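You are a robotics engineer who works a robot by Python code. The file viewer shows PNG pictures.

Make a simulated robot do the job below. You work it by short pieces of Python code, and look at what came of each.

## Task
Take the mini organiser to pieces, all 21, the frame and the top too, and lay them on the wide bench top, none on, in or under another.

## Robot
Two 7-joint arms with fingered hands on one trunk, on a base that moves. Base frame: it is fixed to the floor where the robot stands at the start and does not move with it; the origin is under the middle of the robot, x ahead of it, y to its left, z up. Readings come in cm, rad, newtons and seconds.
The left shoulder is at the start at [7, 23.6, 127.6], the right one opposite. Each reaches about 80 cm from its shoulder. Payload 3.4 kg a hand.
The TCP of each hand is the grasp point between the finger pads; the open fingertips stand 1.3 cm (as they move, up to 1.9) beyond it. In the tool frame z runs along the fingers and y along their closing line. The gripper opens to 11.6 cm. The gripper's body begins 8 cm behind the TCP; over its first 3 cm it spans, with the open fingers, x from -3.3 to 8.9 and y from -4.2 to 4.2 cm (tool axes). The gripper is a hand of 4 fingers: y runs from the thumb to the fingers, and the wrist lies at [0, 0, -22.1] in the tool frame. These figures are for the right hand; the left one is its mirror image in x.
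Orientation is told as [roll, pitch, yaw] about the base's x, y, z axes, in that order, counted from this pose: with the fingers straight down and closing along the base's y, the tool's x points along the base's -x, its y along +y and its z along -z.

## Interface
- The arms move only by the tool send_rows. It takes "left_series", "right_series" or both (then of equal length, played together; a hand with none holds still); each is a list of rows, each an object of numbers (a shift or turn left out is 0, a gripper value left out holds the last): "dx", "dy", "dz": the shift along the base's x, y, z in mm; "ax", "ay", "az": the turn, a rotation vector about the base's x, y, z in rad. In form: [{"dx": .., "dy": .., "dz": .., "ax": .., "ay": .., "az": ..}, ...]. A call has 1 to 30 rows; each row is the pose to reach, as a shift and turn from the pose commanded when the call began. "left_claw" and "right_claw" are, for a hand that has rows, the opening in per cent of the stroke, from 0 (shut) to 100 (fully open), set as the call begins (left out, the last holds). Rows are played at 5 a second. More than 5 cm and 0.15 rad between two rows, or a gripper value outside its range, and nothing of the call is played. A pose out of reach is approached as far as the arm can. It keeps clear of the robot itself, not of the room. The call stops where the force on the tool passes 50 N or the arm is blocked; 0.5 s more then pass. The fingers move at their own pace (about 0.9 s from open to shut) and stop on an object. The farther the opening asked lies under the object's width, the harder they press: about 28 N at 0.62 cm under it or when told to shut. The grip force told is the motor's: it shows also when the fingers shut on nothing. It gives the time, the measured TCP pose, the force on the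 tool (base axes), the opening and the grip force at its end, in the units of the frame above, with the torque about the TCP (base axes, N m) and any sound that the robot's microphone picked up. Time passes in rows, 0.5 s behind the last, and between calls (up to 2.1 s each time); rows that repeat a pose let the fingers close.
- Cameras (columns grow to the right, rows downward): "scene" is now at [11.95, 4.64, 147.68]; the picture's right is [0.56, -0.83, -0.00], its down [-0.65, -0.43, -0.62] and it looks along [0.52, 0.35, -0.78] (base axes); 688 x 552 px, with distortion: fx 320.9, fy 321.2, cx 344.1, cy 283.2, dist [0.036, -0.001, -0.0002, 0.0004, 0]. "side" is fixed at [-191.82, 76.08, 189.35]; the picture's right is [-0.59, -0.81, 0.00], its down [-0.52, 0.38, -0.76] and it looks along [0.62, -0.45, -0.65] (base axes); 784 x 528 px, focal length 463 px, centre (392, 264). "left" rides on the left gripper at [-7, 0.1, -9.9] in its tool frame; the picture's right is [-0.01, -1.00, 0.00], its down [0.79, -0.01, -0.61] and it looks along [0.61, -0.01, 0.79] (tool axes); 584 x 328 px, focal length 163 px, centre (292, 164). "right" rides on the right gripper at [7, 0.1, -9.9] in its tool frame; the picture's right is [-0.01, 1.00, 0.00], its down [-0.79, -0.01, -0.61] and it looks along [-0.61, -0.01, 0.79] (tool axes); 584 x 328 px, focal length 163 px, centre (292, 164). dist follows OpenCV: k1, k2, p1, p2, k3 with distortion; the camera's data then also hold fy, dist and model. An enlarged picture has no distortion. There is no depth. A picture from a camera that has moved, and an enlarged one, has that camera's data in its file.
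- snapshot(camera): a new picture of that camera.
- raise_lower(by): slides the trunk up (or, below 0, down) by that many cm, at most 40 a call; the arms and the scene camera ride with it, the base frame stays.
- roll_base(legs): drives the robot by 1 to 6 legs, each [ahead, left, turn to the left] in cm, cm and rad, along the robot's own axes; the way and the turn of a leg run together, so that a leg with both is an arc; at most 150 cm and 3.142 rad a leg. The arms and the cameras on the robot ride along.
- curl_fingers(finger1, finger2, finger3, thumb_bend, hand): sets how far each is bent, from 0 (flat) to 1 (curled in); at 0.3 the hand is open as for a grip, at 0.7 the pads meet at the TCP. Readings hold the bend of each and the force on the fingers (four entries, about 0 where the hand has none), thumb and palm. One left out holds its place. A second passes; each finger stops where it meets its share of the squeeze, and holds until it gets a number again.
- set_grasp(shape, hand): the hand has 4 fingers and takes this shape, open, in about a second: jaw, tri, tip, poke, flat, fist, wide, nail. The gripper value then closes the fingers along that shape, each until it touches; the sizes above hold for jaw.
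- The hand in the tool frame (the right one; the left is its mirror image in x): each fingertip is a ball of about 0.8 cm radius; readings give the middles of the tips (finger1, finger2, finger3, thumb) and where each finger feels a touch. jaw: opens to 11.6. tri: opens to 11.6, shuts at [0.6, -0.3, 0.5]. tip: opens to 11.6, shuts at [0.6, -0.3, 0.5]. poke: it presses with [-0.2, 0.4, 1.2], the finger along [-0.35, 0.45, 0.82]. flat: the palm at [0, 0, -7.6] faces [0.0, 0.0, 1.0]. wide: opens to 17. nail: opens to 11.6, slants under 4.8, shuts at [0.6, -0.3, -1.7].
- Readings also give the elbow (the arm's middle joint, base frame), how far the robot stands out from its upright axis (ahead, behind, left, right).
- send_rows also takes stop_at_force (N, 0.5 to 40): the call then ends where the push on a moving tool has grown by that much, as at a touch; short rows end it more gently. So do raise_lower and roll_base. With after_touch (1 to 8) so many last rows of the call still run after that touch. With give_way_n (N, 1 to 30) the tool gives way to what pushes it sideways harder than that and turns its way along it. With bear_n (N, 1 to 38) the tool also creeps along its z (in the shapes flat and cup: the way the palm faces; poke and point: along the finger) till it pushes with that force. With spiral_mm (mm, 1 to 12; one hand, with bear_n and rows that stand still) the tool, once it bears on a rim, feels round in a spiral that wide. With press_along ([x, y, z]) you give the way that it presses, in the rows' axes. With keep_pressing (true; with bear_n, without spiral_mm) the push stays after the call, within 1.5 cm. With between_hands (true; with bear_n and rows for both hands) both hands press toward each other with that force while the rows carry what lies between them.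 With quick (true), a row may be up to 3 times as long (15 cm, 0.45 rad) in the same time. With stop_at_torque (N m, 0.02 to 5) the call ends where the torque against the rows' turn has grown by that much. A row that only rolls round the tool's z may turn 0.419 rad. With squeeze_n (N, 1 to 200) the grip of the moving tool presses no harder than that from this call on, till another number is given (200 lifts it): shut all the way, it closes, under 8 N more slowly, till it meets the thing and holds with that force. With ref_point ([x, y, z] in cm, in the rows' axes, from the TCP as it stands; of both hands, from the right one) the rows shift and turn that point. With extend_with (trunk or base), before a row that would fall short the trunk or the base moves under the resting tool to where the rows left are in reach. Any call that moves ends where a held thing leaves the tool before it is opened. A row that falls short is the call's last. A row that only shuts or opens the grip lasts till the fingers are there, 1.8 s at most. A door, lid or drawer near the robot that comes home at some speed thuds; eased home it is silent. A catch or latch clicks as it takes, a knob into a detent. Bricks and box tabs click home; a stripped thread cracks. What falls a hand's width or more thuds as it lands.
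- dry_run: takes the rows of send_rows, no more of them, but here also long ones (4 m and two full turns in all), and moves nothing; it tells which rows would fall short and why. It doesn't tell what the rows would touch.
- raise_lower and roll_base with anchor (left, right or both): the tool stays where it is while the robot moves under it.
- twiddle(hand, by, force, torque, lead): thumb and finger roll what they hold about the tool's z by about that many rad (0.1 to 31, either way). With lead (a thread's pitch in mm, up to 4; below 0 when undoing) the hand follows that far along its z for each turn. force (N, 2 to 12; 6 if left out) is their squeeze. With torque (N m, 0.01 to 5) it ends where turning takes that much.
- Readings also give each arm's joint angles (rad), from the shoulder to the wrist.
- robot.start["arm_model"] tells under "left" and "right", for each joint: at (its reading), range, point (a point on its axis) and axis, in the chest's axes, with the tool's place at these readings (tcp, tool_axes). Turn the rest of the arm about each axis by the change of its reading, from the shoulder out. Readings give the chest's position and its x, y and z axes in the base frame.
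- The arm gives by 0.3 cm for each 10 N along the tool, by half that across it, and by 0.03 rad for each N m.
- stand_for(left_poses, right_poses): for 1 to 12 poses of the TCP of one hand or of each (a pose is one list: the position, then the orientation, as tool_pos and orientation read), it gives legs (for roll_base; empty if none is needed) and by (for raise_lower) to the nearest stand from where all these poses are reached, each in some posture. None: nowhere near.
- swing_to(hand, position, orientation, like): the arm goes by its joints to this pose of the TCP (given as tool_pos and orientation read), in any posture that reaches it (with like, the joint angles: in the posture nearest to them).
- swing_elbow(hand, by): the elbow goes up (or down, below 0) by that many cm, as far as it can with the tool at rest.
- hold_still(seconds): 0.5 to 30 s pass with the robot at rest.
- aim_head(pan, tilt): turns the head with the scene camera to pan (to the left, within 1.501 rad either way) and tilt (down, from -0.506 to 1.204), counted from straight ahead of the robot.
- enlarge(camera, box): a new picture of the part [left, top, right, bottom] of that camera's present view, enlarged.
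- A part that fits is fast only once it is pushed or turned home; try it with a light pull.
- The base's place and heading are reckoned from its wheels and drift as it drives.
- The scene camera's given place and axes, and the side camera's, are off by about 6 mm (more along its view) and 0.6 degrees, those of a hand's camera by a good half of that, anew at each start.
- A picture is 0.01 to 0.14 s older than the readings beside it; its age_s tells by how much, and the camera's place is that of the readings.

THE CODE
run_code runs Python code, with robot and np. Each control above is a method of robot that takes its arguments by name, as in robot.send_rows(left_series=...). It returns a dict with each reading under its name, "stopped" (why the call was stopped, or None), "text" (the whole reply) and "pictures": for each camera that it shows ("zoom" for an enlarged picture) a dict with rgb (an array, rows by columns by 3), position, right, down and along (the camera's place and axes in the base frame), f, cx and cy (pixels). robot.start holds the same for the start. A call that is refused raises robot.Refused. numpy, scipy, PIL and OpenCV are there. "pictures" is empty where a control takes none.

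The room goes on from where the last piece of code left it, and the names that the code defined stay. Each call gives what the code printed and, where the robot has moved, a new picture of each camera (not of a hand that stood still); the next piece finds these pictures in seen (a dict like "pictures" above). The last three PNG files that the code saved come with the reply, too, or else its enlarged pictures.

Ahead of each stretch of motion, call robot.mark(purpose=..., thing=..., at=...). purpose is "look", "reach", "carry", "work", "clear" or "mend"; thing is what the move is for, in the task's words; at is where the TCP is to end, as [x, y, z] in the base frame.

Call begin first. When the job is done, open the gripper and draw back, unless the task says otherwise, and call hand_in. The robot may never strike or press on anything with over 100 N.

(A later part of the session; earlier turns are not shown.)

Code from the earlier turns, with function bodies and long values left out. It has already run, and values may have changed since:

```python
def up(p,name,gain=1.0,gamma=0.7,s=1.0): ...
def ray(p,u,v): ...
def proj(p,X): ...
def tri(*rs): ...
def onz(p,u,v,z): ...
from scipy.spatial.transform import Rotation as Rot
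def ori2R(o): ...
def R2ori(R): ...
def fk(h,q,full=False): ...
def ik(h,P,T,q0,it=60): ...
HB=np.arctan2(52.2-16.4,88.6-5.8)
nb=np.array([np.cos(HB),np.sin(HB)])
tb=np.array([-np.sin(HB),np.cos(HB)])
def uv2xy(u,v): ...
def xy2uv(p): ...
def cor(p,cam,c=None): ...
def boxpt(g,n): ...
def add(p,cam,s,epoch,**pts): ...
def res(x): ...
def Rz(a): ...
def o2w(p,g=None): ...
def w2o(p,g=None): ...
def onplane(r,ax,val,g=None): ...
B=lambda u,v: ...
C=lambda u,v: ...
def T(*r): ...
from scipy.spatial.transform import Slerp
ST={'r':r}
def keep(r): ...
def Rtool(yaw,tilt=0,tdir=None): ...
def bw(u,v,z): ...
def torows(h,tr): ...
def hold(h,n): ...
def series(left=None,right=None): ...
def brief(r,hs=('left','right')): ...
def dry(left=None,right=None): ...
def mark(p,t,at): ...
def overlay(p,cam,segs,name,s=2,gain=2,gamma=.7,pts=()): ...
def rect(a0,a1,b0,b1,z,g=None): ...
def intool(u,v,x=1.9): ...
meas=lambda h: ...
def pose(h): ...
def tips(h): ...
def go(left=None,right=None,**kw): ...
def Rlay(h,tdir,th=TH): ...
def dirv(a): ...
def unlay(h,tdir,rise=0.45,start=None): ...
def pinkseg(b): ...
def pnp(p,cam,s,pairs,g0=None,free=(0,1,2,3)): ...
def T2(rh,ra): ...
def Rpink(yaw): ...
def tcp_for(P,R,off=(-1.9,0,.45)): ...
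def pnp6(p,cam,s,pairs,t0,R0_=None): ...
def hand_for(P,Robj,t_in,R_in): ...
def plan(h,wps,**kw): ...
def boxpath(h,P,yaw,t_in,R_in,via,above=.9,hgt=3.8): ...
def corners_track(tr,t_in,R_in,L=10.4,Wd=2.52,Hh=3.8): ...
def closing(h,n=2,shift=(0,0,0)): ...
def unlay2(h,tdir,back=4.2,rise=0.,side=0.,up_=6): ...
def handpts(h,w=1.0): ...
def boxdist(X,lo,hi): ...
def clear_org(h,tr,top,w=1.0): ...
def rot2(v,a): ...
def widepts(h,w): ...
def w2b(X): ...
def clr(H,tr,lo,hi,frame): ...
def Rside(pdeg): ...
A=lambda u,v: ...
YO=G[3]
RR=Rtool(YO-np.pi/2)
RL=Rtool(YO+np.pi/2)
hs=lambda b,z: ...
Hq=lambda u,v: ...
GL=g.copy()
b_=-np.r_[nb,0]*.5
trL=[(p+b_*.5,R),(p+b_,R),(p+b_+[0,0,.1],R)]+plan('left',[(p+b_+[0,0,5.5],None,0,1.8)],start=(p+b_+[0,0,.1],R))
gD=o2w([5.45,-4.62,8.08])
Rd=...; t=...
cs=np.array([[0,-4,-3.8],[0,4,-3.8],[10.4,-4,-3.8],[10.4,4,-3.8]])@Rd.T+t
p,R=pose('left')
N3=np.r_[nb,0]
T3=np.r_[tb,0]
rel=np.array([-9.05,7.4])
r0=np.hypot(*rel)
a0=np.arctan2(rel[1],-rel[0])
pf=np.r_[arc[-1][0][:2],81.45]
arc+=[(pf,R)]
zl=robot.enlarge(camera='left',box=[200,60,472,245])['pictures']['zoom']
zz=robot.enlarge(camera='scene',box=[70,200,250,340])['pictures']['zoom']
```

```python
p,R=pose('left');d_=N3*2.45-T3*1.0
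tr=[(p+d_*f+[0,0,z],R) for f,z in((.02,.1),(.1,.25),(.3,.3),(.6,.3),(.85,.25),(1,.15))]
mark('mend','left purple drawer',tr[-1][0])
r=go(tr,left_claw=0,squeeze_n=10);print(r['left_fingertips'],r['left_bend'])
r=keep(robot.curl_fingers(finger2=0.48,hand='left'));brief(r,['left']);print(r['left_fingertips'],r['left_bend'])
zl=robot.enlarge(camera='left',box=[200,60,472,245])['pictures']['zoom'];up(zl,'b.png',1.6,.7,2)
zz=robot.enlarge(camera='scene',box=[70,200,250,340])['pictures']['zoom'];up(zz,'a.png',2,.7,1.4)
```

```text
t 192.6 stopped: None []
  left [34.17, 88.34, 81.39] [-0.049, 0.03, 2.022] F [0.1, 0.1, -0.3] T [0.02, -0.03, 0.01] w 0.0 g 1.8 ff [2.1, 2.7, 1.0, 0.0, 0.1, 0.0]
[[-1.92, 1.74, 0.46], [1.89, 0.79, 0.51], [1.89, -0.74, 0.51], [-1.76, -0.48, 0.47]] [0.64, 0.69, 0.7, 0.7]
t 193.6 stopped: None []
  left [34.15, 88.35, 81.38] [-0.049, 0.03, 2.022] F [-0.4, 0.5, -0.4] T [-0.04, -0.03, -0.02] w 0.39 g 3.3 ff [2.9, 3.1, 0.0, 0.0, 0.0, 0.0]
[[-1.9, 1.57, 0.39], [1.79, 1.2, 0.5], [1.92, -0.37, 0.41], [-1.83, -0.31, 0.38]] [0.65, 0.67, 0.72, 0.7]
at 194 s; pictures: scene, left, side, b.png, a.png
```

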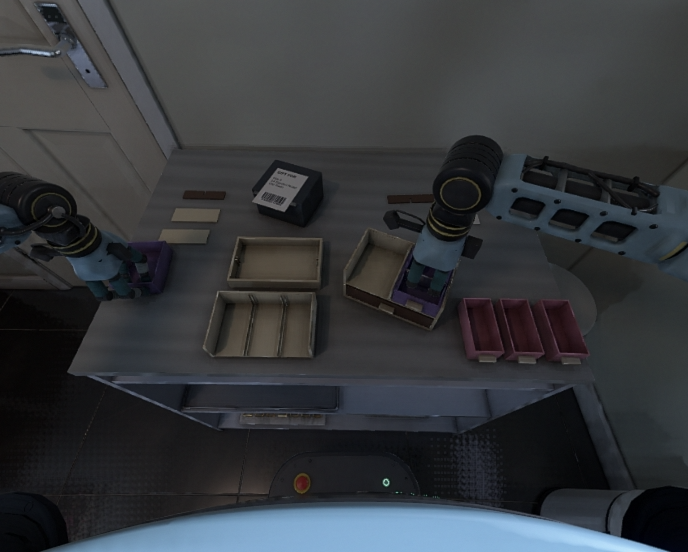

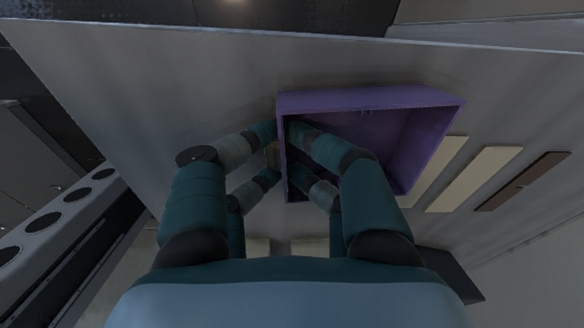

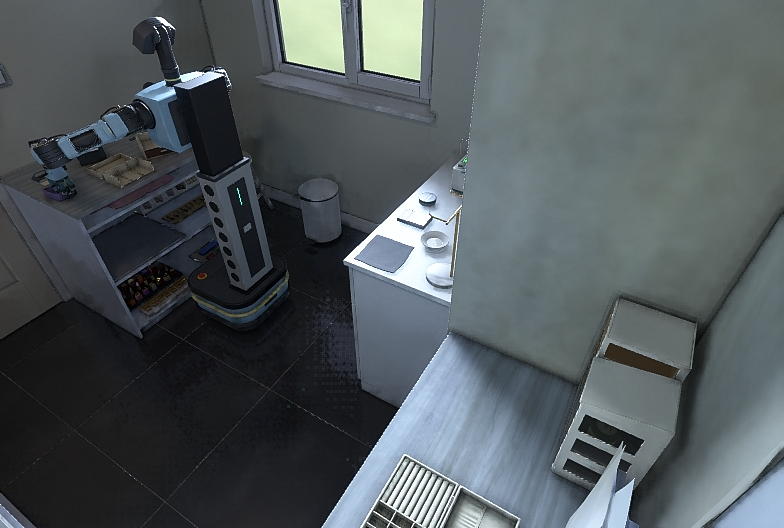

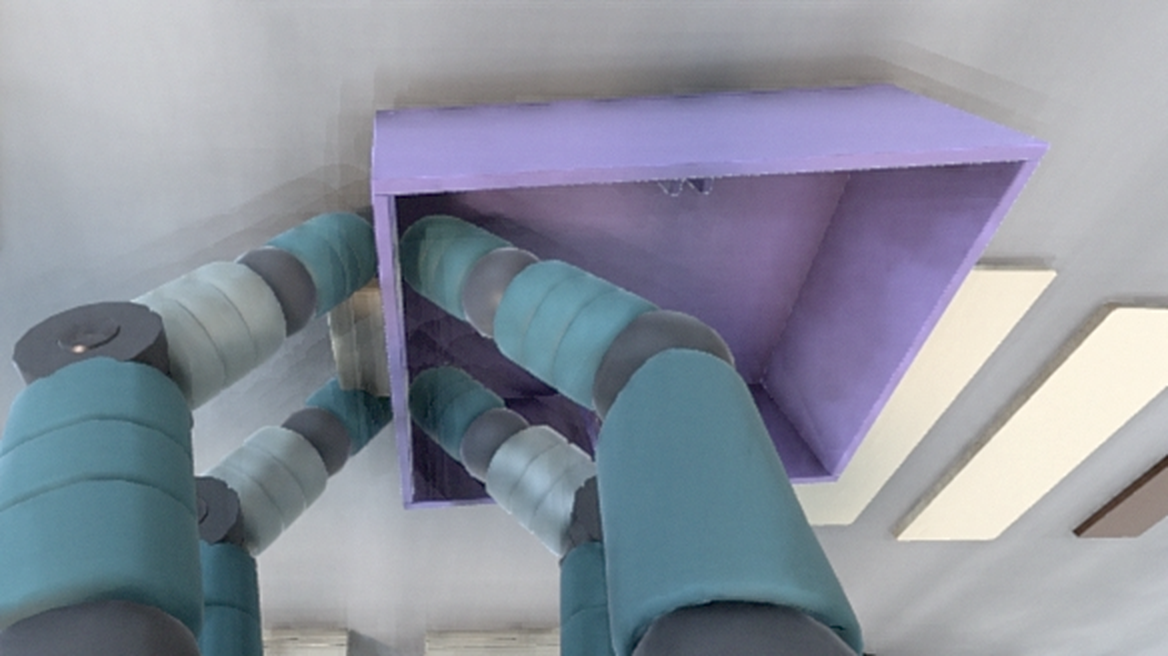

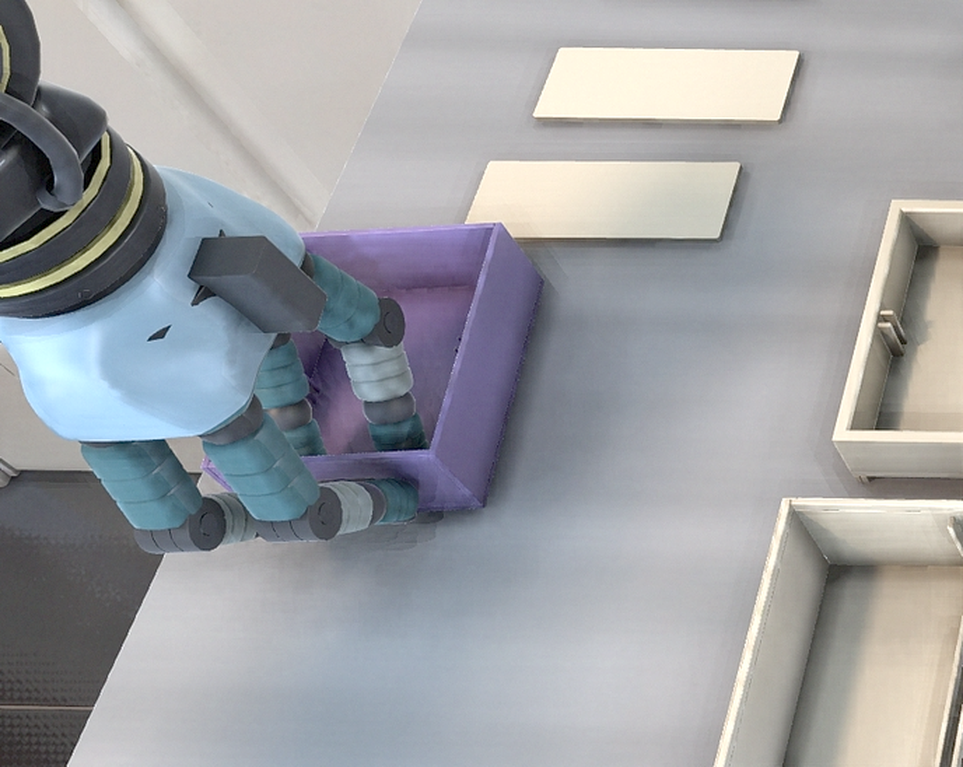

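```python
q=cor(zz,'scene');print(w2b([onz(q,u/1.4,v/1.4,79.0) for u,v in[(543,283),(484,508)]]),w2b(pose('left')[0]))
p,R=pose('left');Rn=Rtool(HB+np.pi/2);pe=p+N3*2.7-T3*.5+[0,0,.3]
sl=Slerp([0,1],Rot.from_matrix([R,Rn]))
tr=[(p+(pe-p)*f*np.array([1,1,0])+[0,0,.3],sl(f).as_matrix()) for f in(.1,.35,.6,.8,.95,1)]
mark('mend','left purple drawer',pe)
r=go(tr,left_claw=68,squeeze_n=200);print(r['left_fingertips'])
zl=robot.enlarge(camera='left',box=[130,60,472,260])['pictures']['zoom'];up(zl,'b.png',1.6,.7,2)
zz=robot.enlarge(camera='scene',box=[70,200,250,340])['pictures']['zoom'];up(zz,'a.png',2,.7,1.4)
```

```text
[[26.1  80.44  0.  ]
 [15.73 79.46  0.  ]] [[16.27 82.9   2.52]]
t 195.4 stopped: None []
  left [36.82, 88.86, 81.85] [0.002, 0.001, 1.979] F [-0.1, -0.5, 0.6] T [0.0, -0.01, 0.01] w 12.11 g 0.0 ff [0.0, 0.0, 0.0, 0.1, 0.1, 0.1]
[[-1.84, 7.65, -0.14], [1.87, 7.61, -0.1], [1.94, -6.55, 0.44], [-1.85, -6.52, 0.45]]
at 195 s; pictures: scene, left, side, b.png, a.png
```

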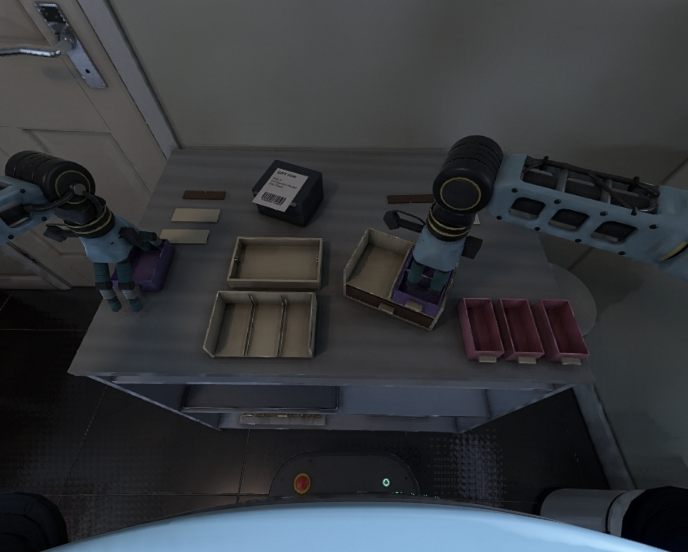

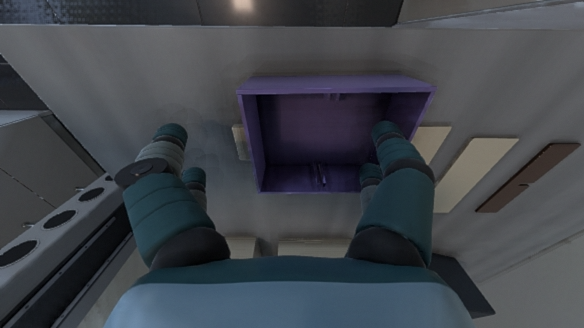

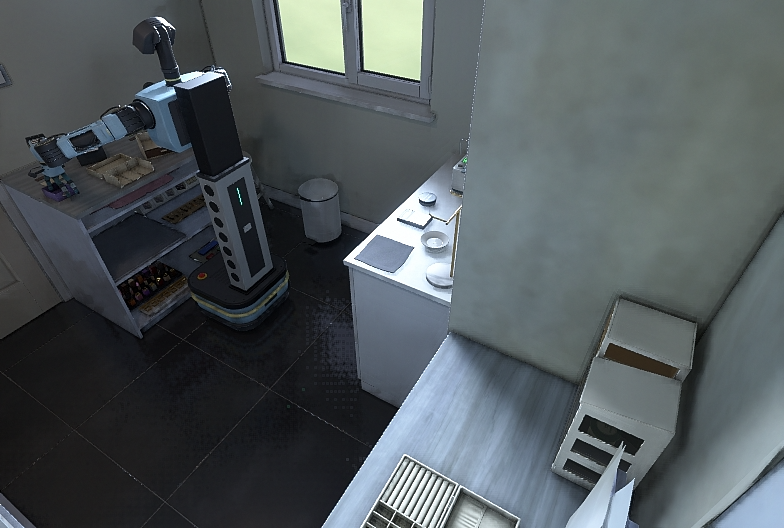

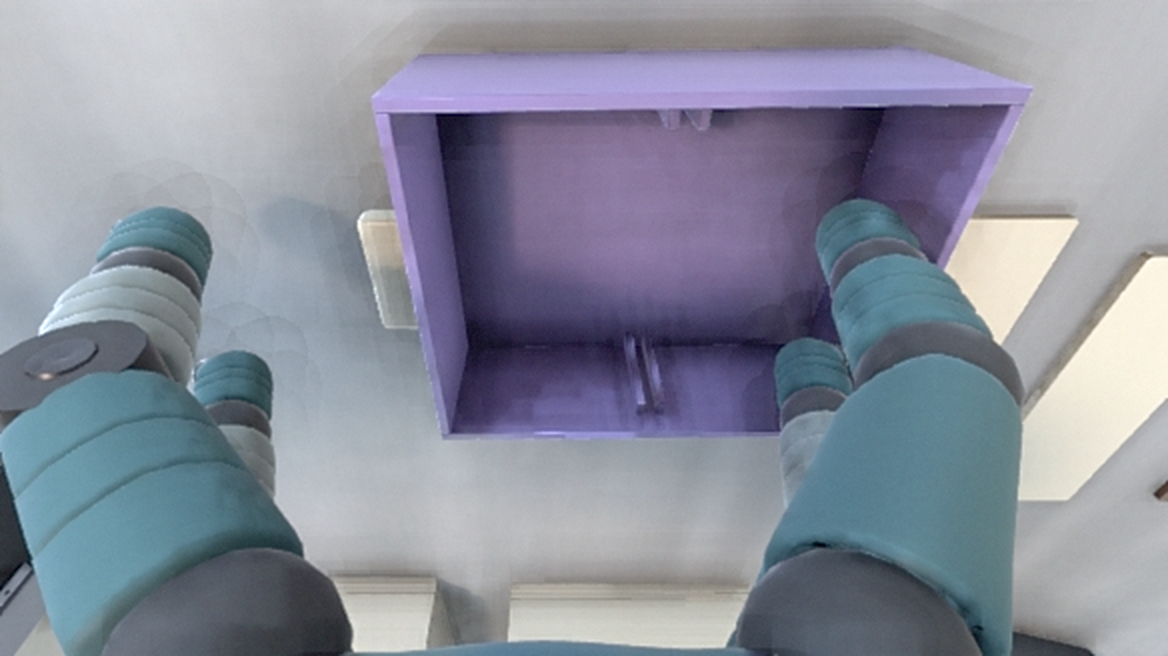

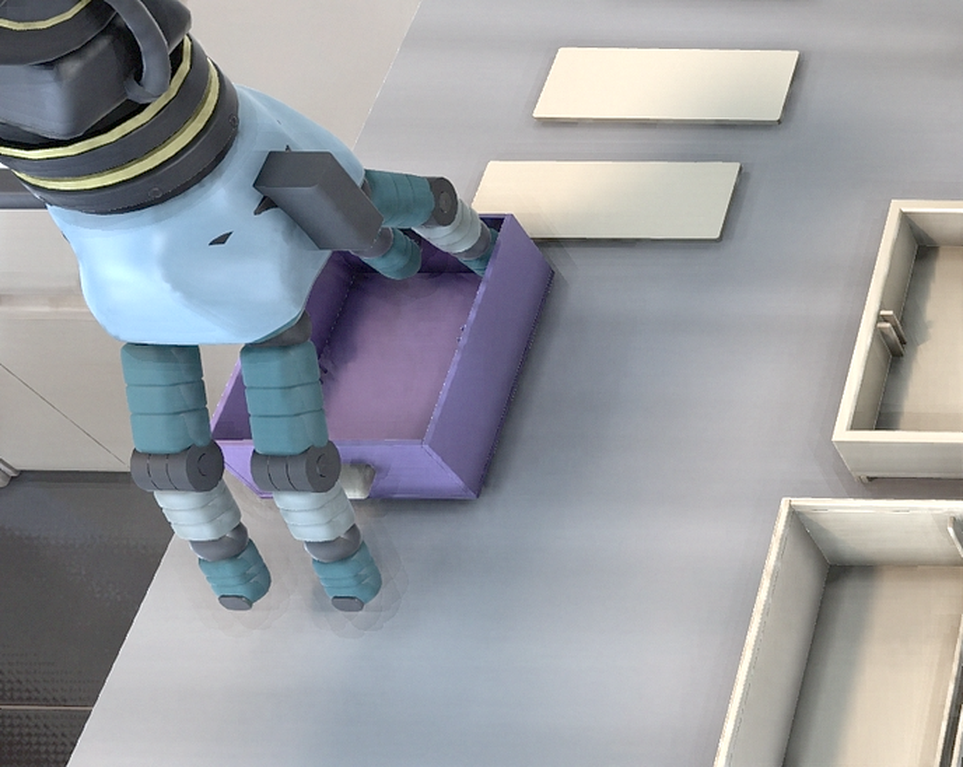

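```python
p,R=pose('left')
trL=plan('left',[(p-N3*.7+[0,0,1],None,.5,1.2),(p-N3*.7+[0,0,6],None,3,2.5),(bw(17,76,14),None,0,3)])
c,st=closing('right',2);out=-Rz(YO)[:,0]*4.0
pl=bw(37.8,6.2,2.2);Rl=Rlay('right',HB,0.75)
t1=plan('right',[(st[0]+out,None,0,1.3)],start=st);s2=t1[-1]
trR=c+t1+plan('right',[(s2[0]+[0,0,5.8],None,1.2,1.5),(bw(29,12,13),Rtool(HB-1.65,.3,HB),6),(pl+[0,0,3.5],Rl,3),(pl,Rl,0,1.3)],start=s2)
d=robot.dry_run(**series(trL,trR))['text'];print(len(trR),d);assert 'every row' in d
mark('carry','divider of the right purple drawer',pl)
r=go(trL,trR,right_claw=0,squeeze_n=14)
y7=robot.enlarge(camera='scene',box=[325,215,480,345])['pictures']['zoom'];overlay(y7,'scene',rect(0,11,-9,9,9.17)+rect(-3.9,6.45,-8.45,-.45,9.12),'a.png',1.6,gain=2.4)
zh=robot.enlarge(camera='right',box=[150,30,450,230])['pictures']['zoom'];up(zh,'b.png',2,.7,1.2)
```

```text
24 every row is in reach
left fingertips at the last pose, as now bent (base frame): [[29.9, 81.1, 93.0], [31.5, 77.6, 93.0], [44.4, 83.2, 92.4], [42.9, 86.6, 92.5]]
right fingertips at the last pose, as now bent (base frame): [[85.1, 28.8, 82.1], [86.6, 25.3, 82.1], [84.2, 24.3, 79.6], [82.7, 27.8, 79.6]]
t 201.2 stopped: None []
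  left [37.52, 82.28, 93.05] [-0.002, -0.001, 1.98] F [-0.4, 0.7, -0.5] T [0.01, -0.04, -0.02] w 11.46 g 0.1 ff [0.0, 0.0, 0.0, 0.1, 0.0, 0.1]
  right [84.34, 26.27, 81.09] [0.748, 0.001, -1.163] F [-0.1, 0.2, -0.8] T [0.01, -0.01, 0.01] w 0.0 g 14.0 ff [12.5, 12.8, 12.9, 0.0, 12.3, 0.0]
at 201 s; pictures: scene, right, left, side, a.png, b.png
```

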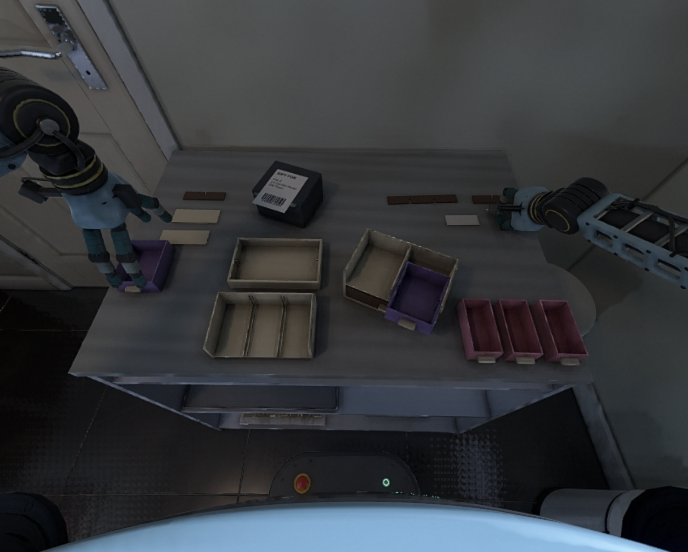

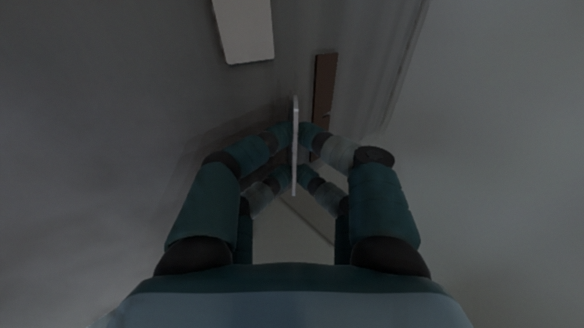

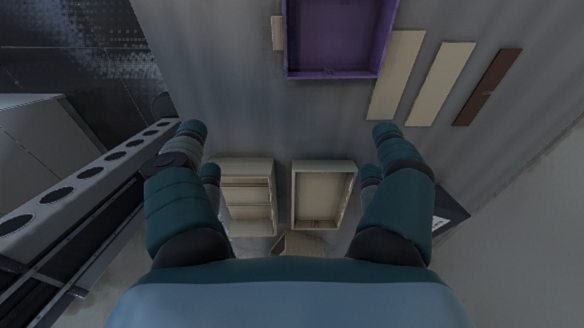

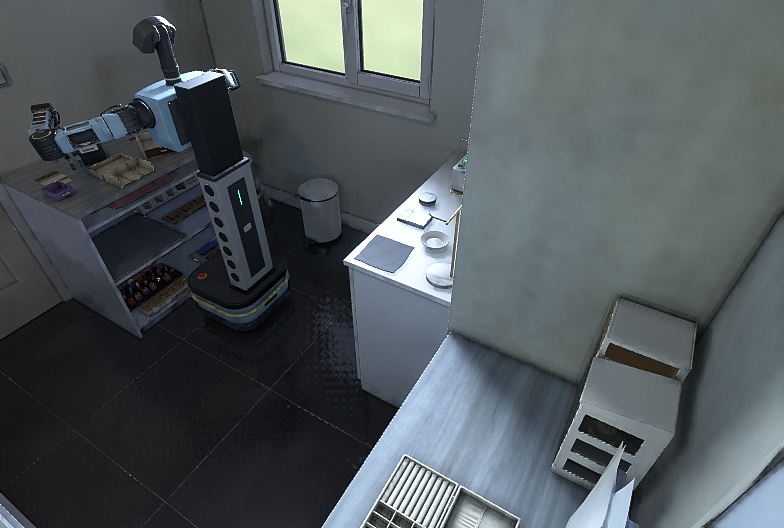

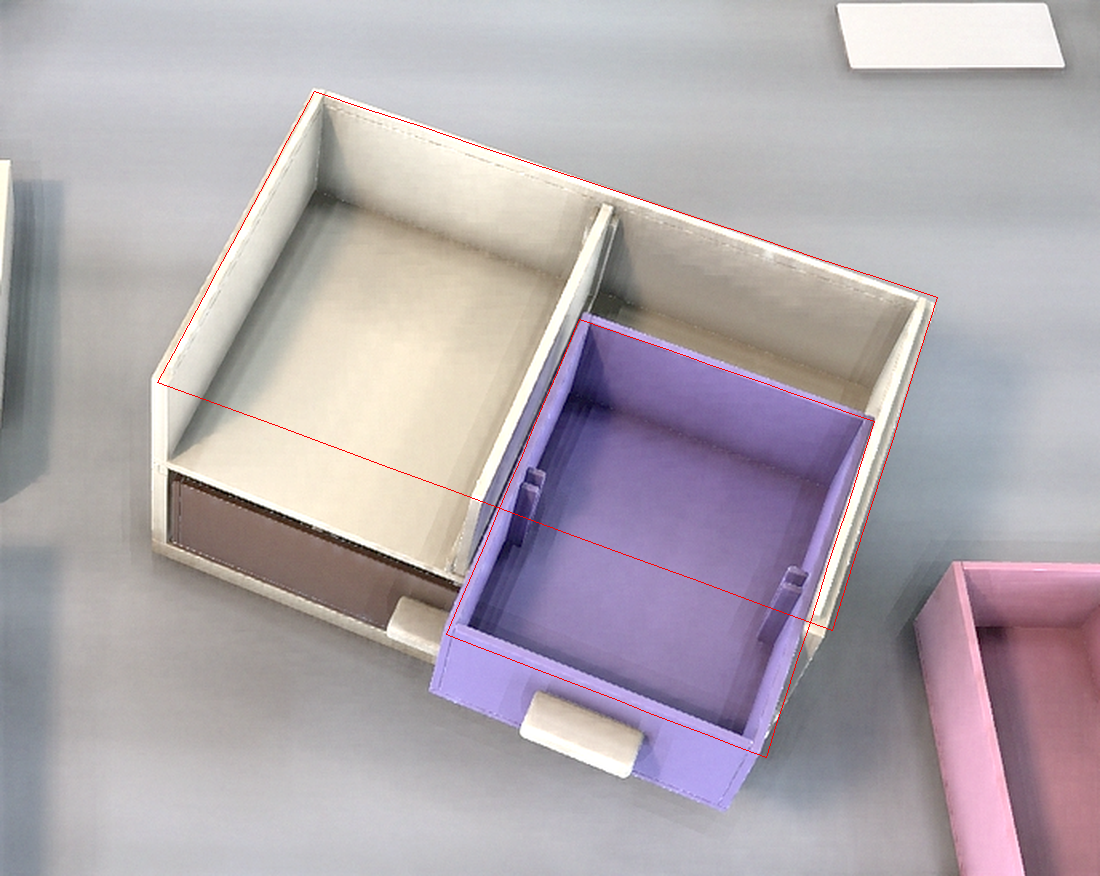

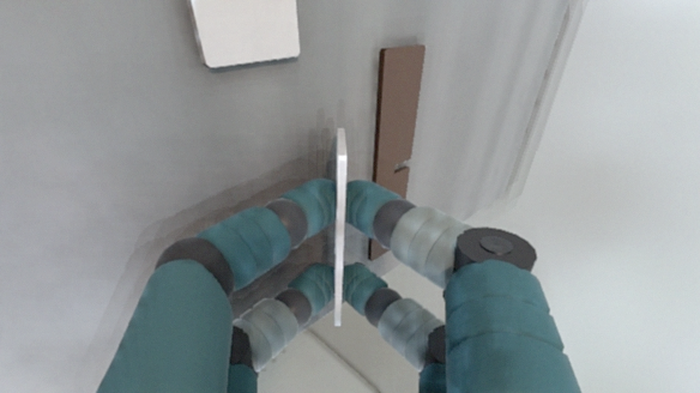

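```python
gU=o2w([6.35,-4.4,8.55],GL)
trL=plan('left',[(gU+[0,3,6.5],RL,4),(gU+[0,0,3.2],RL,0,1.6)])
trR=unlay2('right',HB,back=3.8,rise=0)
d=robot.dry_run(**series(trL,trR))['text'];print(len(trL),d);assert 'every row' in d
mark('reach','right purple drawer',gU)
r=go(trL,trR,left_claw=9,right_claw=7);print(w2o(tips('left'),GL))
zl=robot.enlarge(camera='left',box=[190,60,420,230])['pictures']['zoom'];overlay(zl,'left',rect(0,11,-9,9,9.17,GL)+rect(-3.75,6.6,-8.45,-.45,9.12,GL),'a.png',2.2,pts=tips('left'))
```

```text
16 every row is in reach
left fingertips at the last pose, as now bent (base frame): [[49.5, 39.6, 90.1], [49.6, 35.8, 90.1], [62.8, 35.9, 90.1], [62.7, 39.6, 90.2]]
right fingertips at the last pose, as now bent (base frame): [[79.9, 26.6, 87.5], [81.3, 23.1, 87.5], [80.5, 22.7, 86.6], [79.0, 26.2, 86.6]]
t 205.8 stopped: None []
  left [55.99, 37.62, 90.64] [-0.003, -0.003, 1.581] F [0.3, 0.5, 0.0] T [-0.02, 0.0, -0.01] w 1.47 g 0.1 ff [0.0, 0.0, 0.1, 0.0, 0.1, 0.0]
  right [79.86, 24.37, 87.32] [0.748, 0.003, -1.163] F [-0.2, -0.3, -0.1] T [-0.02, -0.01, 0.02] w 1.34 g 0.0 ff [0.0, 0.0, 0.0, 0.0, 0.0, 0.0]
[[ 4.72 -2.51 11.22]
 [ 4.66 -6.36 11.17]
 [ 7.67 -6.36 11.32]
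 [ 7.72 -2.71 11.23]]
at 206 s; pictures: scene, right, left, side, a.png
```

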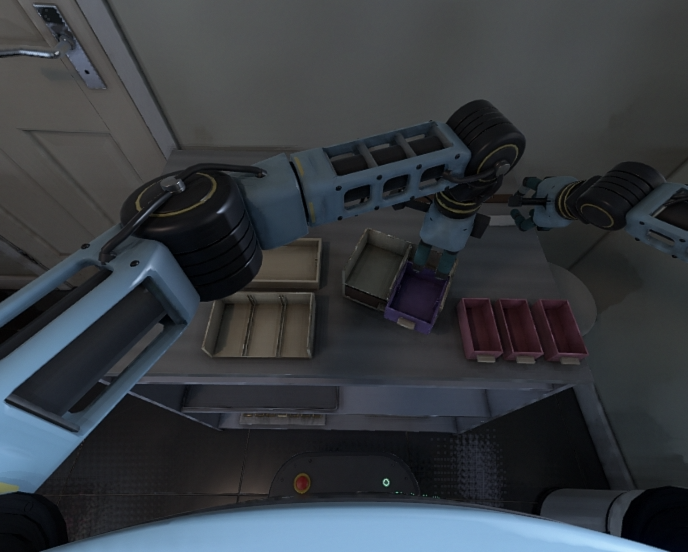

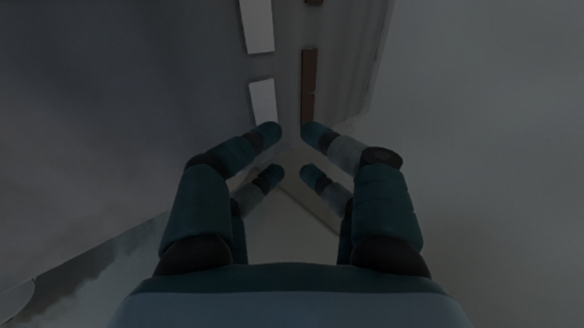

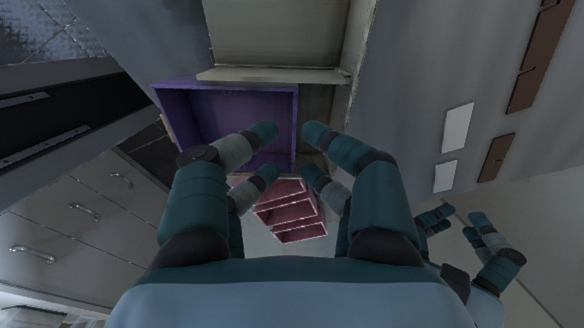

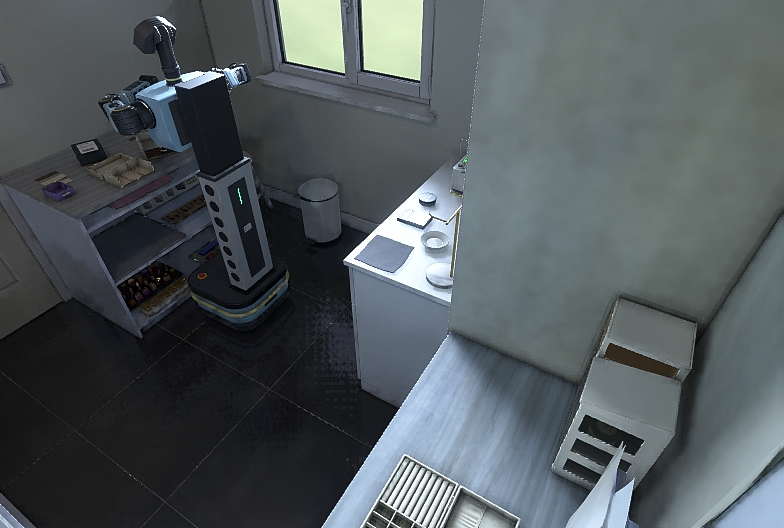

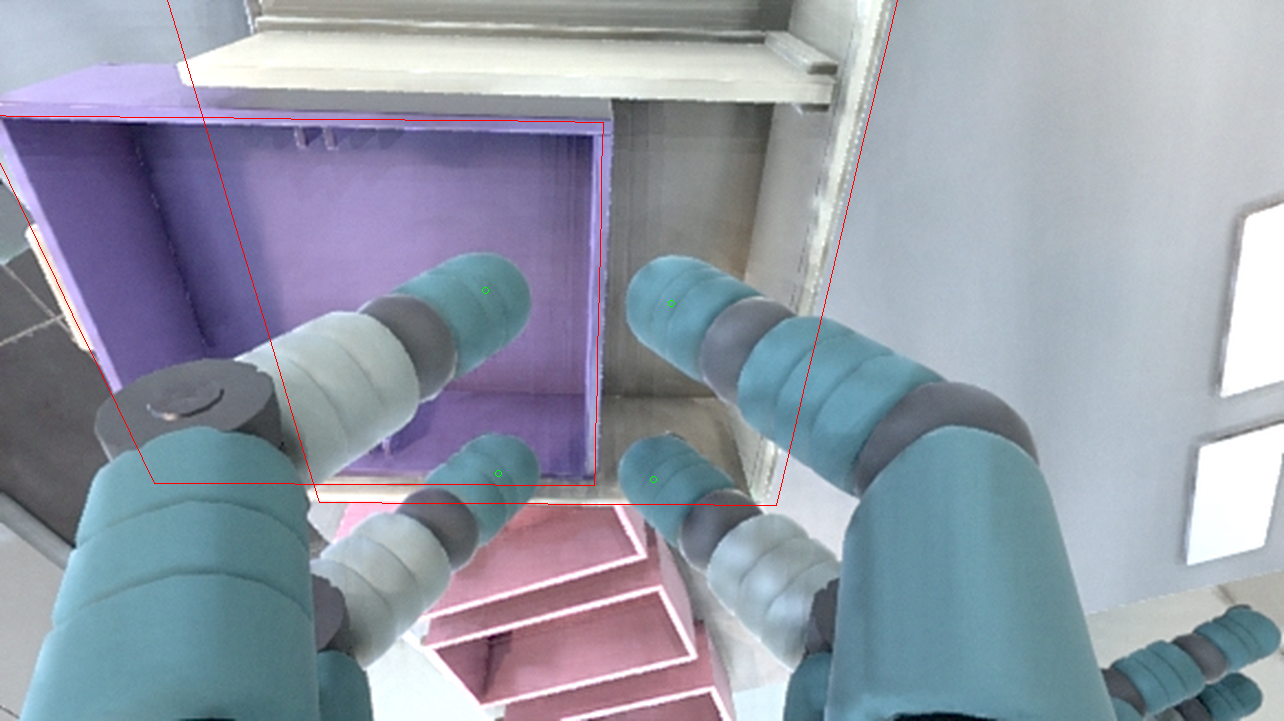

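```python
p,R=pose('left');gU=np.r_[p[:2]+[.3,0.05],GL[2]+8.55]
r=go(plan('left',[(gU+[0,0,2.2],RL,.7,1.2),(gU,RL,0,1.0)]))
assert r['stopped'] is None and np.linalg.norm(r['left_force'])<3 and max(r['left_finger forces'])<2
c,st=closing('left',2)
pe=bw(26.35,73.0,3.25+1.3);Re=Rtool(HB+np.pi/2)
trL=c+plan('left',[(st[0]+[0,0,6.8],None,1.2,1.4),(bw(25,70,15),Re,5),(pe+[0,0,4],Re,2.5),(pe,Re,0,1.4)],start=st)
gP=o2w([5.4,-.25,8.7])
trR=hold('right',10)+plan('right',[(bw(28,18,15),Rtool(YO-.6,.3,HB),6),(gP+[0,0,6],Rtool(YO),2.5),(gP+[0,0,3.3],Rtool(YO),0,1.6)])
print([round(float(np.linalg.norm((trL[min(i,len(trL)-1)][0]-trR[min(i,len(trR)-1)][0])[:2]))) for i in range(28)],clear_org('right',trR,9.52))
d=robot.dry_run(**series(trL,trR))['text'];print(len(trL),len(trR),d);assert 'every row' in d
mark('carry','right purple drawer',pe-[0,0,1.3])
r=go(trL,trR,left_claw=0,right_claw=12,squeeze_n=14)
if r['stopped'] is None and r['left_finger forces'][0]>5: r=go(plan('left',[(pe-[0,0,1.65],Re,0,.45)]),stop_at_force=3)
zl=robot.enlarge(camera='left',box=[90,40,420,240])['pictures']['zoom'];up(zl,'b.png',1.6,.7,1.6)
zh=robot.enlarge(camera='right',box=[150,30,450,230])['pictures']['zoom'];overlay(zh,'right',rect(0,11,-9,9,9.17),'a.png',1.6,pts=tips('right'))
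```

```text
t 207.2 stopped: None []
  left [56.25, 37.86, 87.44] [-0.002, -0.002, 1.582] F [-0.5, -0.3, 1.5] T [0.03, -0.04, -0.04] w 1.47 g 0.0 ff [0.0, 0.0, 1.3, 0.0, 0.0, 0.0]
[27, 27, 27, 27, 27, 27, 27, 28, 31, 34, 36, 39, 40, 41, 43, 44, 46, 47, 47, 45, 43, 42, 42, 42, 42, 42, 42, 42] [10.8, 10.8, 10.8, 10.8, 10.8, 10.8, 10.8, 10.8, 10.8, 10.8, 10.6, 10.0, 9.5, 9.5, 9.2, 8.3, 7.0, 5.1, 3.8, 3.8, 3.9, 3.5, 2.1, 1.2]
24 24 every row is in reach
left fingertips at the last pose, as now bent (base frame): [[45.3, 84.4, 83.0], [46.8, 80.9, 83.0], [49.6, 82.1, 83.0], [48.2, 85.5, 83.0]]
right fingertips at the last pose, as now bent (base frame): [[53.0, 43.6, 90.7], [56.8, 43.7, 90.6], [56.8, 40.9, 90.5], [53.0, 40.8, 90.6]]
t 213.9 stopped: None []
  left [47.29, 83.35, 83.38] [-0.001, 0.002, 1.978] F [-0.1, 0.3, 0.1] T [-0.03, -0.02, 0.01] w 0.0 g 14.3 ff [13.7, 13.1, 12.7, 0.1, 14.0, 0.0]
  right [54.75, 42.25, 91.21] [0.003, 0.001, 0.012] F [-0.4, 0.5, -0.4] T [0.01, -0.02, -0.01] w 2.18 g 0.1 ff [0.2, 0.0, 0.1, 0.0, 0.0, 0.0]
t 215.2 stopped: None []
  left [47.52, 83.35, 81.85] [0.001, 0.0, 1.979] F [0.3, -0.1, 0.5] T [0.01, 0.03, -0.01] w 0.0 g 14.4 ff [14.2, 13.5, 12.8, 0.1, 15.0, 0.0]
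at 215 s; pictures: scene, right, left, side, b.png, a.png
```

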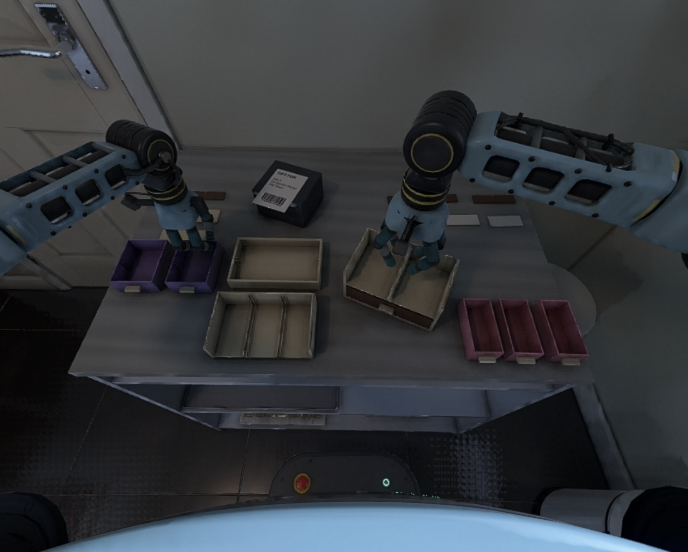

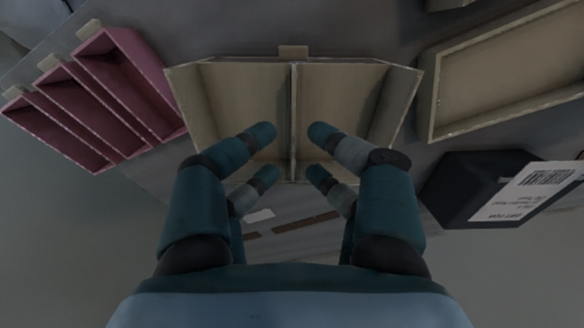

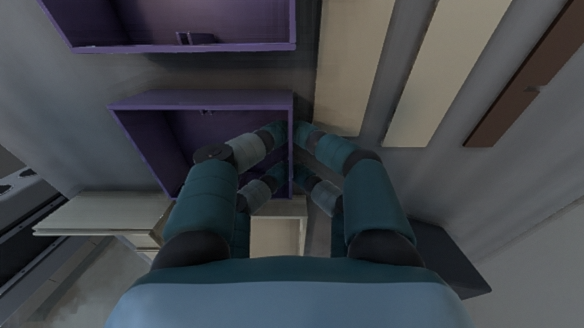

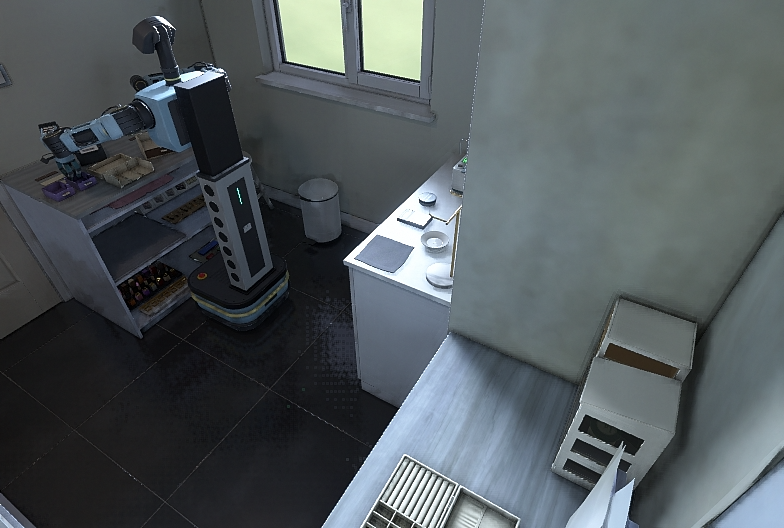

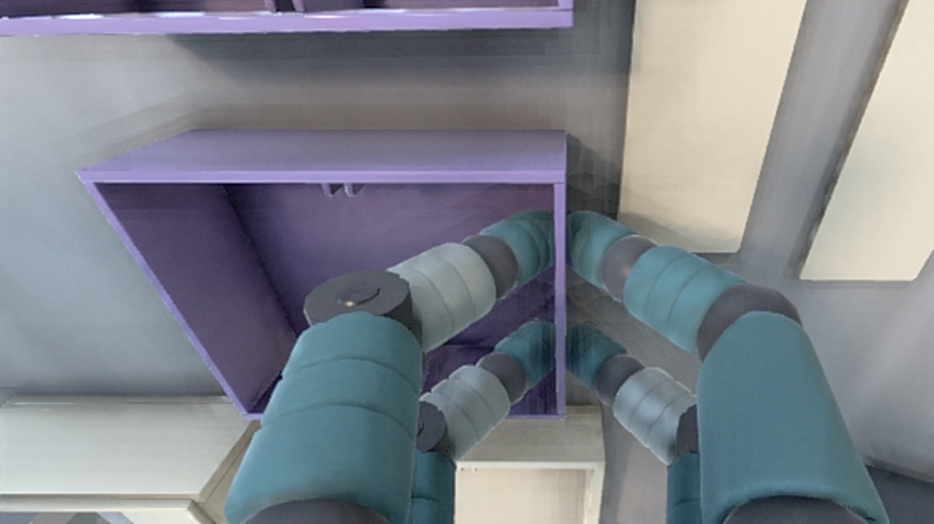

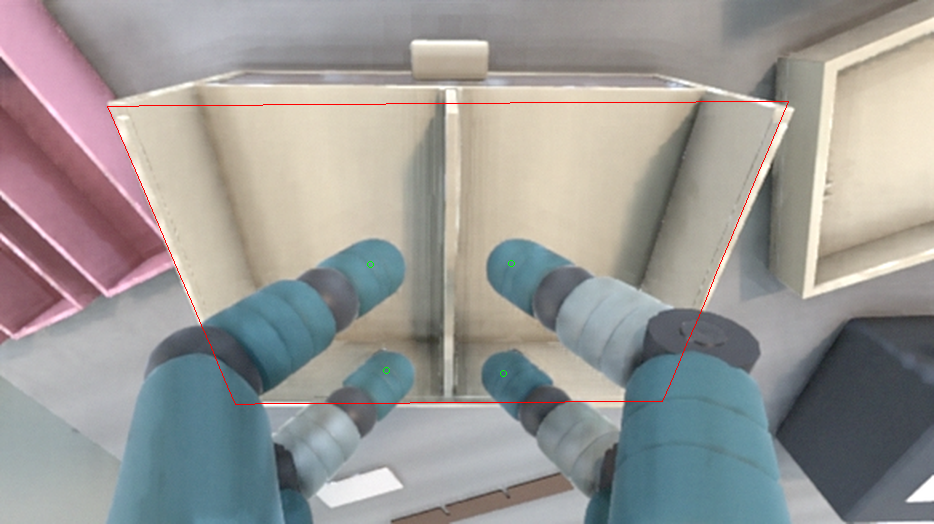

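```python
p,R=pose('left')
trL=[(p+[0,0,.05],R)]+plan('left',[(p+[0,0,4],None,1.5,2),(bw(25,70,11),None,0,3)])
gP=o2w([5.35,-.1,8.7]);mark('reach','partition of the middle tier',gP)
r=go(trL,plan('right',[(gP,Rtool(YO),0,1.2)]),left_claw=12)
assert r['stopped'] is None and np.linalg.norm(r['right_force'])<3 and max(r['left_finger forces'])<1
c,st=closing('right',2)
pl=bw(38.0,28.0,2.75);Rl=Rlay('right',HB,0.8)
trR=c+plan('right',[(st[0]+[0,0,6.2],None,1.2,1.5),(bw(34,28,14.5),Rtool(HB-1.15,.35,HB),5),(pl+[0,0,3.5],Rl,3),(pl,Rl,0,1.3)],start=st)
print(clear_org('right',trR,9.52),clear_org('right',[(pl-N3*4.2,Rl),(pl-N3*5.4+[0,0,6],Rl)],9.52))
d=robot.dry_run(**series(right=trR))['text'];print(len(trR),d);assert 'every row' in d
mark('carry','partition of the middle tier',pl)
r=go(right=trR,right_claw=0,squeeze_n=14)
zh=robot.enlarge(camera='right',box=[150,30,450,230])['pictures']['zoom'];up(zh,'b.png',2,.7,1.2)
```

```text
t 217.1 stopped: None []
  left [47.56, 80.04, 90.0] [-0.002, 0.0, 1.979] F [0.2, 1.3, -0.9] T [-0.01, -0.01, 0.02] w 2.13 g 0.2 ff [0.0, 0.0, 0.0, 0.1, 0.0, 0.0]
  right [54.71, 42.53, 87.8] [0.003, -0.001, 0.012] F [0.5, -0.4, -0.2] T [-0.02, -0.01, -0.01] w 2.18 g 0.1 ff [0.0, 0.1, 0.1, 0.1, 0.1, 0.0]
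[-0.8, -0.8, -0.8, 0.5, 1.9, 3.4, 4.1, 3.9, 3.7, 3.6, 4.8, 6.7, 7.3, 7.2, 6.9, 6.6, 5.5, 4.5, 3.6, 2.7, 2.2] [-0.4, 2.2]
21 every row is in reach
right fingertips at the last pose, as now bent (base frame): [[76.8, 49.0, 82.8], [78.3, 45.5, 82.8], [76.0, 44.5, 80.0], [74.4, 47.9, 80.1]]
t 222.7 stopped: None []
  right [76.13, 46.5, 81.59] [0.803, -0.002, -1.164] F [0.5, 0.9, -0.5] T [-0.01, 0.0, 0.0] w 0.07 g 13.6 ff [12.2, 11.5, 11.5, 0.1, 12.1, 0.0]
at 223 s; pictures: scene, right, left, side, b.png
```

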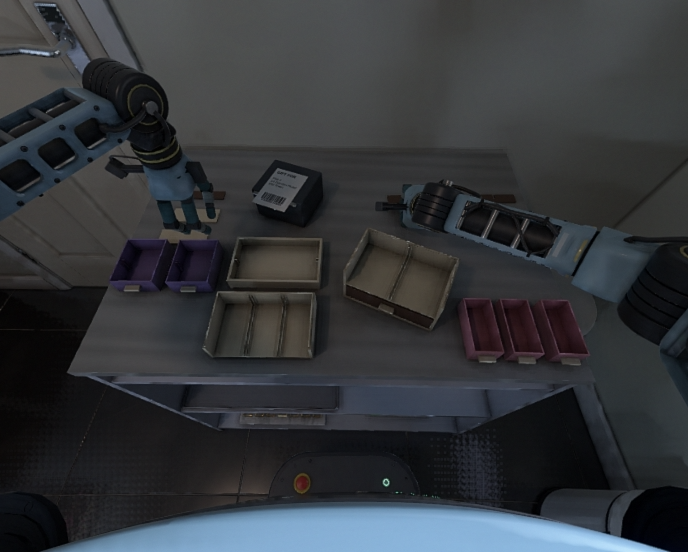

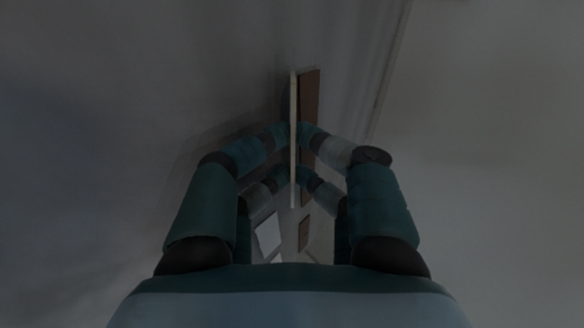

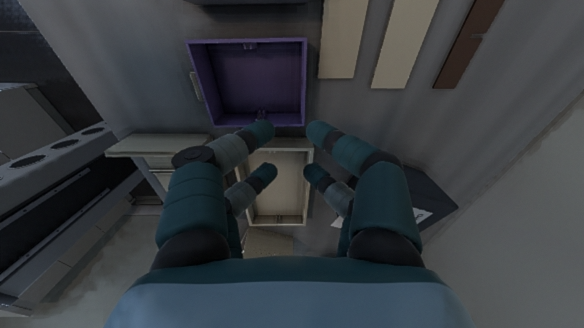

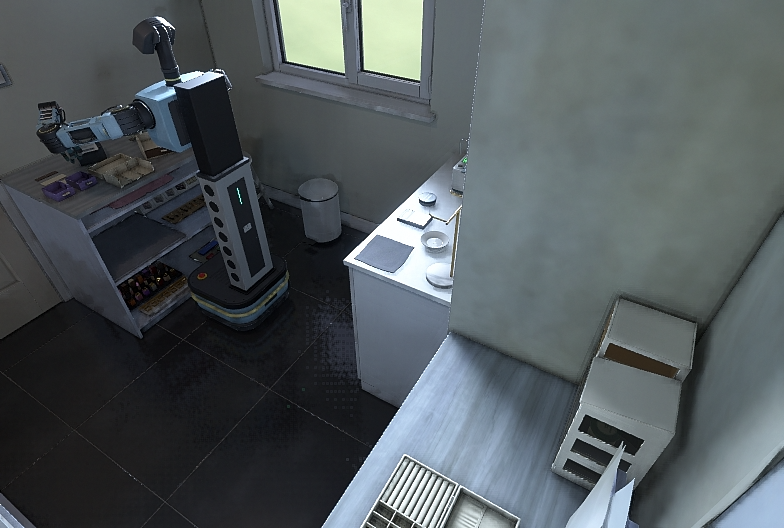

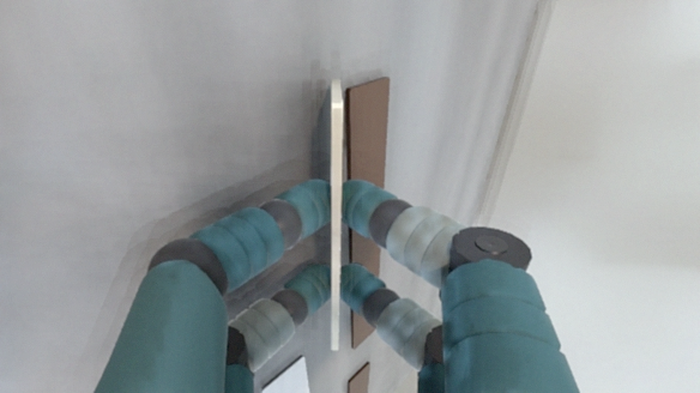

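```python
p,R=pose('right')
trR=plan('right',[(p-N3*4.0+[0,0,.1],Rlay('right',HB,.52),1.0,1.6),(p-N3*5-T3*4+[0,0,7.5],Rlay('right',HB,.3),0,3.2)])
print(clear_org('right',trR,9.52));H=handpts('right',1.2);print([round(float((w2b(p+H[:,:3]@R.T)[:,2]-H[:,3]).min()),1) for p,R in trR])
mark('clear','partition of the middle tier',trR[-1][0])
r=go(right=trR,right_claw=7)
RH=Rside(32);gH=tcp_for(o2w([5.6,-8.85,2.85]),RH,(-1.9,0,.5));pre=gH-RH[:,2]*5.5+[0,0,1]
trR=plan('right',[(bw(24,13,13),Rtool(YO-1.45,.45,YO+np.pi/2),5),(pre,RH,2.5),(gH,RH,0,1.2)])
H=widepts('right',14)
print('pinks',clr(H,trR,(2,1.9,0),(14.1,20.8,3.85),w2b));print('stack',clr(H,trR,(0,-9,0),(11,9,9.52),w2o));print('bench',[round(float((w2b(p+H[:,:3]@R.T)[:,2]-H[:,3]).min()),1) for p,R in trR])
gK=o2w([10.75,0,8.25],GL)
trL=hold('left',8)+plan('left',[(bw(24,55,15),Rtool(HB+1.45),6),(gK+[0,0,6],RL,2.5),(gK+[0,0,3.2],RL,0,1.6)])
print([round(float(np.linalg.norm((trL[min(i,len(trL)-1)][0]-trR[min(i,len(trR)-1)][0])[:2]))) for i in range(26)]);dry(trL,trR)
y7=robot.enlarge(camera='scene',box=[325,170,540,345])['pictures']['zoom'];overlay(y7,'scene',rect(0,11,-9,9,9.17),'a.png',1.6,gain=2.2)
```

```text
[2.3, 2.5, 2.8, 2.9, 2.6, 2.7, 4.3, 5.6, 6.0, 6.4]
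[0.6, 0.7, 0.7, 0.8, 0.9, 1.2, 3.2, 5.9, 7.8, 8.6]
t 225.3 stopped: None []
  right [73.06, 40.92, 89.16] [0.298, 0.006, -1.162] F [0.4, 0.9, -1.0] T [-0.01, 0.0, 0.0] w 1.38 g 0.0 ff [0.1, 0.0, 0.0, 0.0, 0.0, 0.0]
pinks [11.0, 10.0, 8.8, 7.8, 7.3, 6.6, 5.7, 4.6, 3.7, 3.0, 2.8, 2.6, 2.3, 2.0, 1.6, 1.5]
stack [3.6, 3.0, 2.2, 2.1, 4.1, 5.3, 4.9, 4.0, 3.3, 2.9, 2.4, 2.0, 1.6, 1.4, 1.0, 0.8]
bench [7.6, 8.0, 8.8, 9.7, 10.5, 10.5, 9.6, 8.5, 7.5, 6.8, 6.0, 5.3, 4.5, 3.8, 3.1, 2.5]
[47, 48, 50, 53, 55, 56, 55, 53, 51, 48, 44, 40, 35, 30, 26, 21, 17, 14, 11, 10, 10, 10, 10, 10, 10, 10]
rows 22 16 every row is in reach
left fingertips at the last pose, as now bent (base frame): [[58.6, 44.0, 89.8], [58.7, 40.2, 89.9], [62.3, 40.2, 89.9], [62.4, 43.9, 89.8]]
right fingertips at the last pose, as now bent (base frame): [[56.6, 35.6, 85.2], [56.7, 33.5, 82.0], [53.9, 33.5, 82.0], [53.8, 35.5, 85.2]]
at 225 s; pictures: scene, right, side, a.png
```

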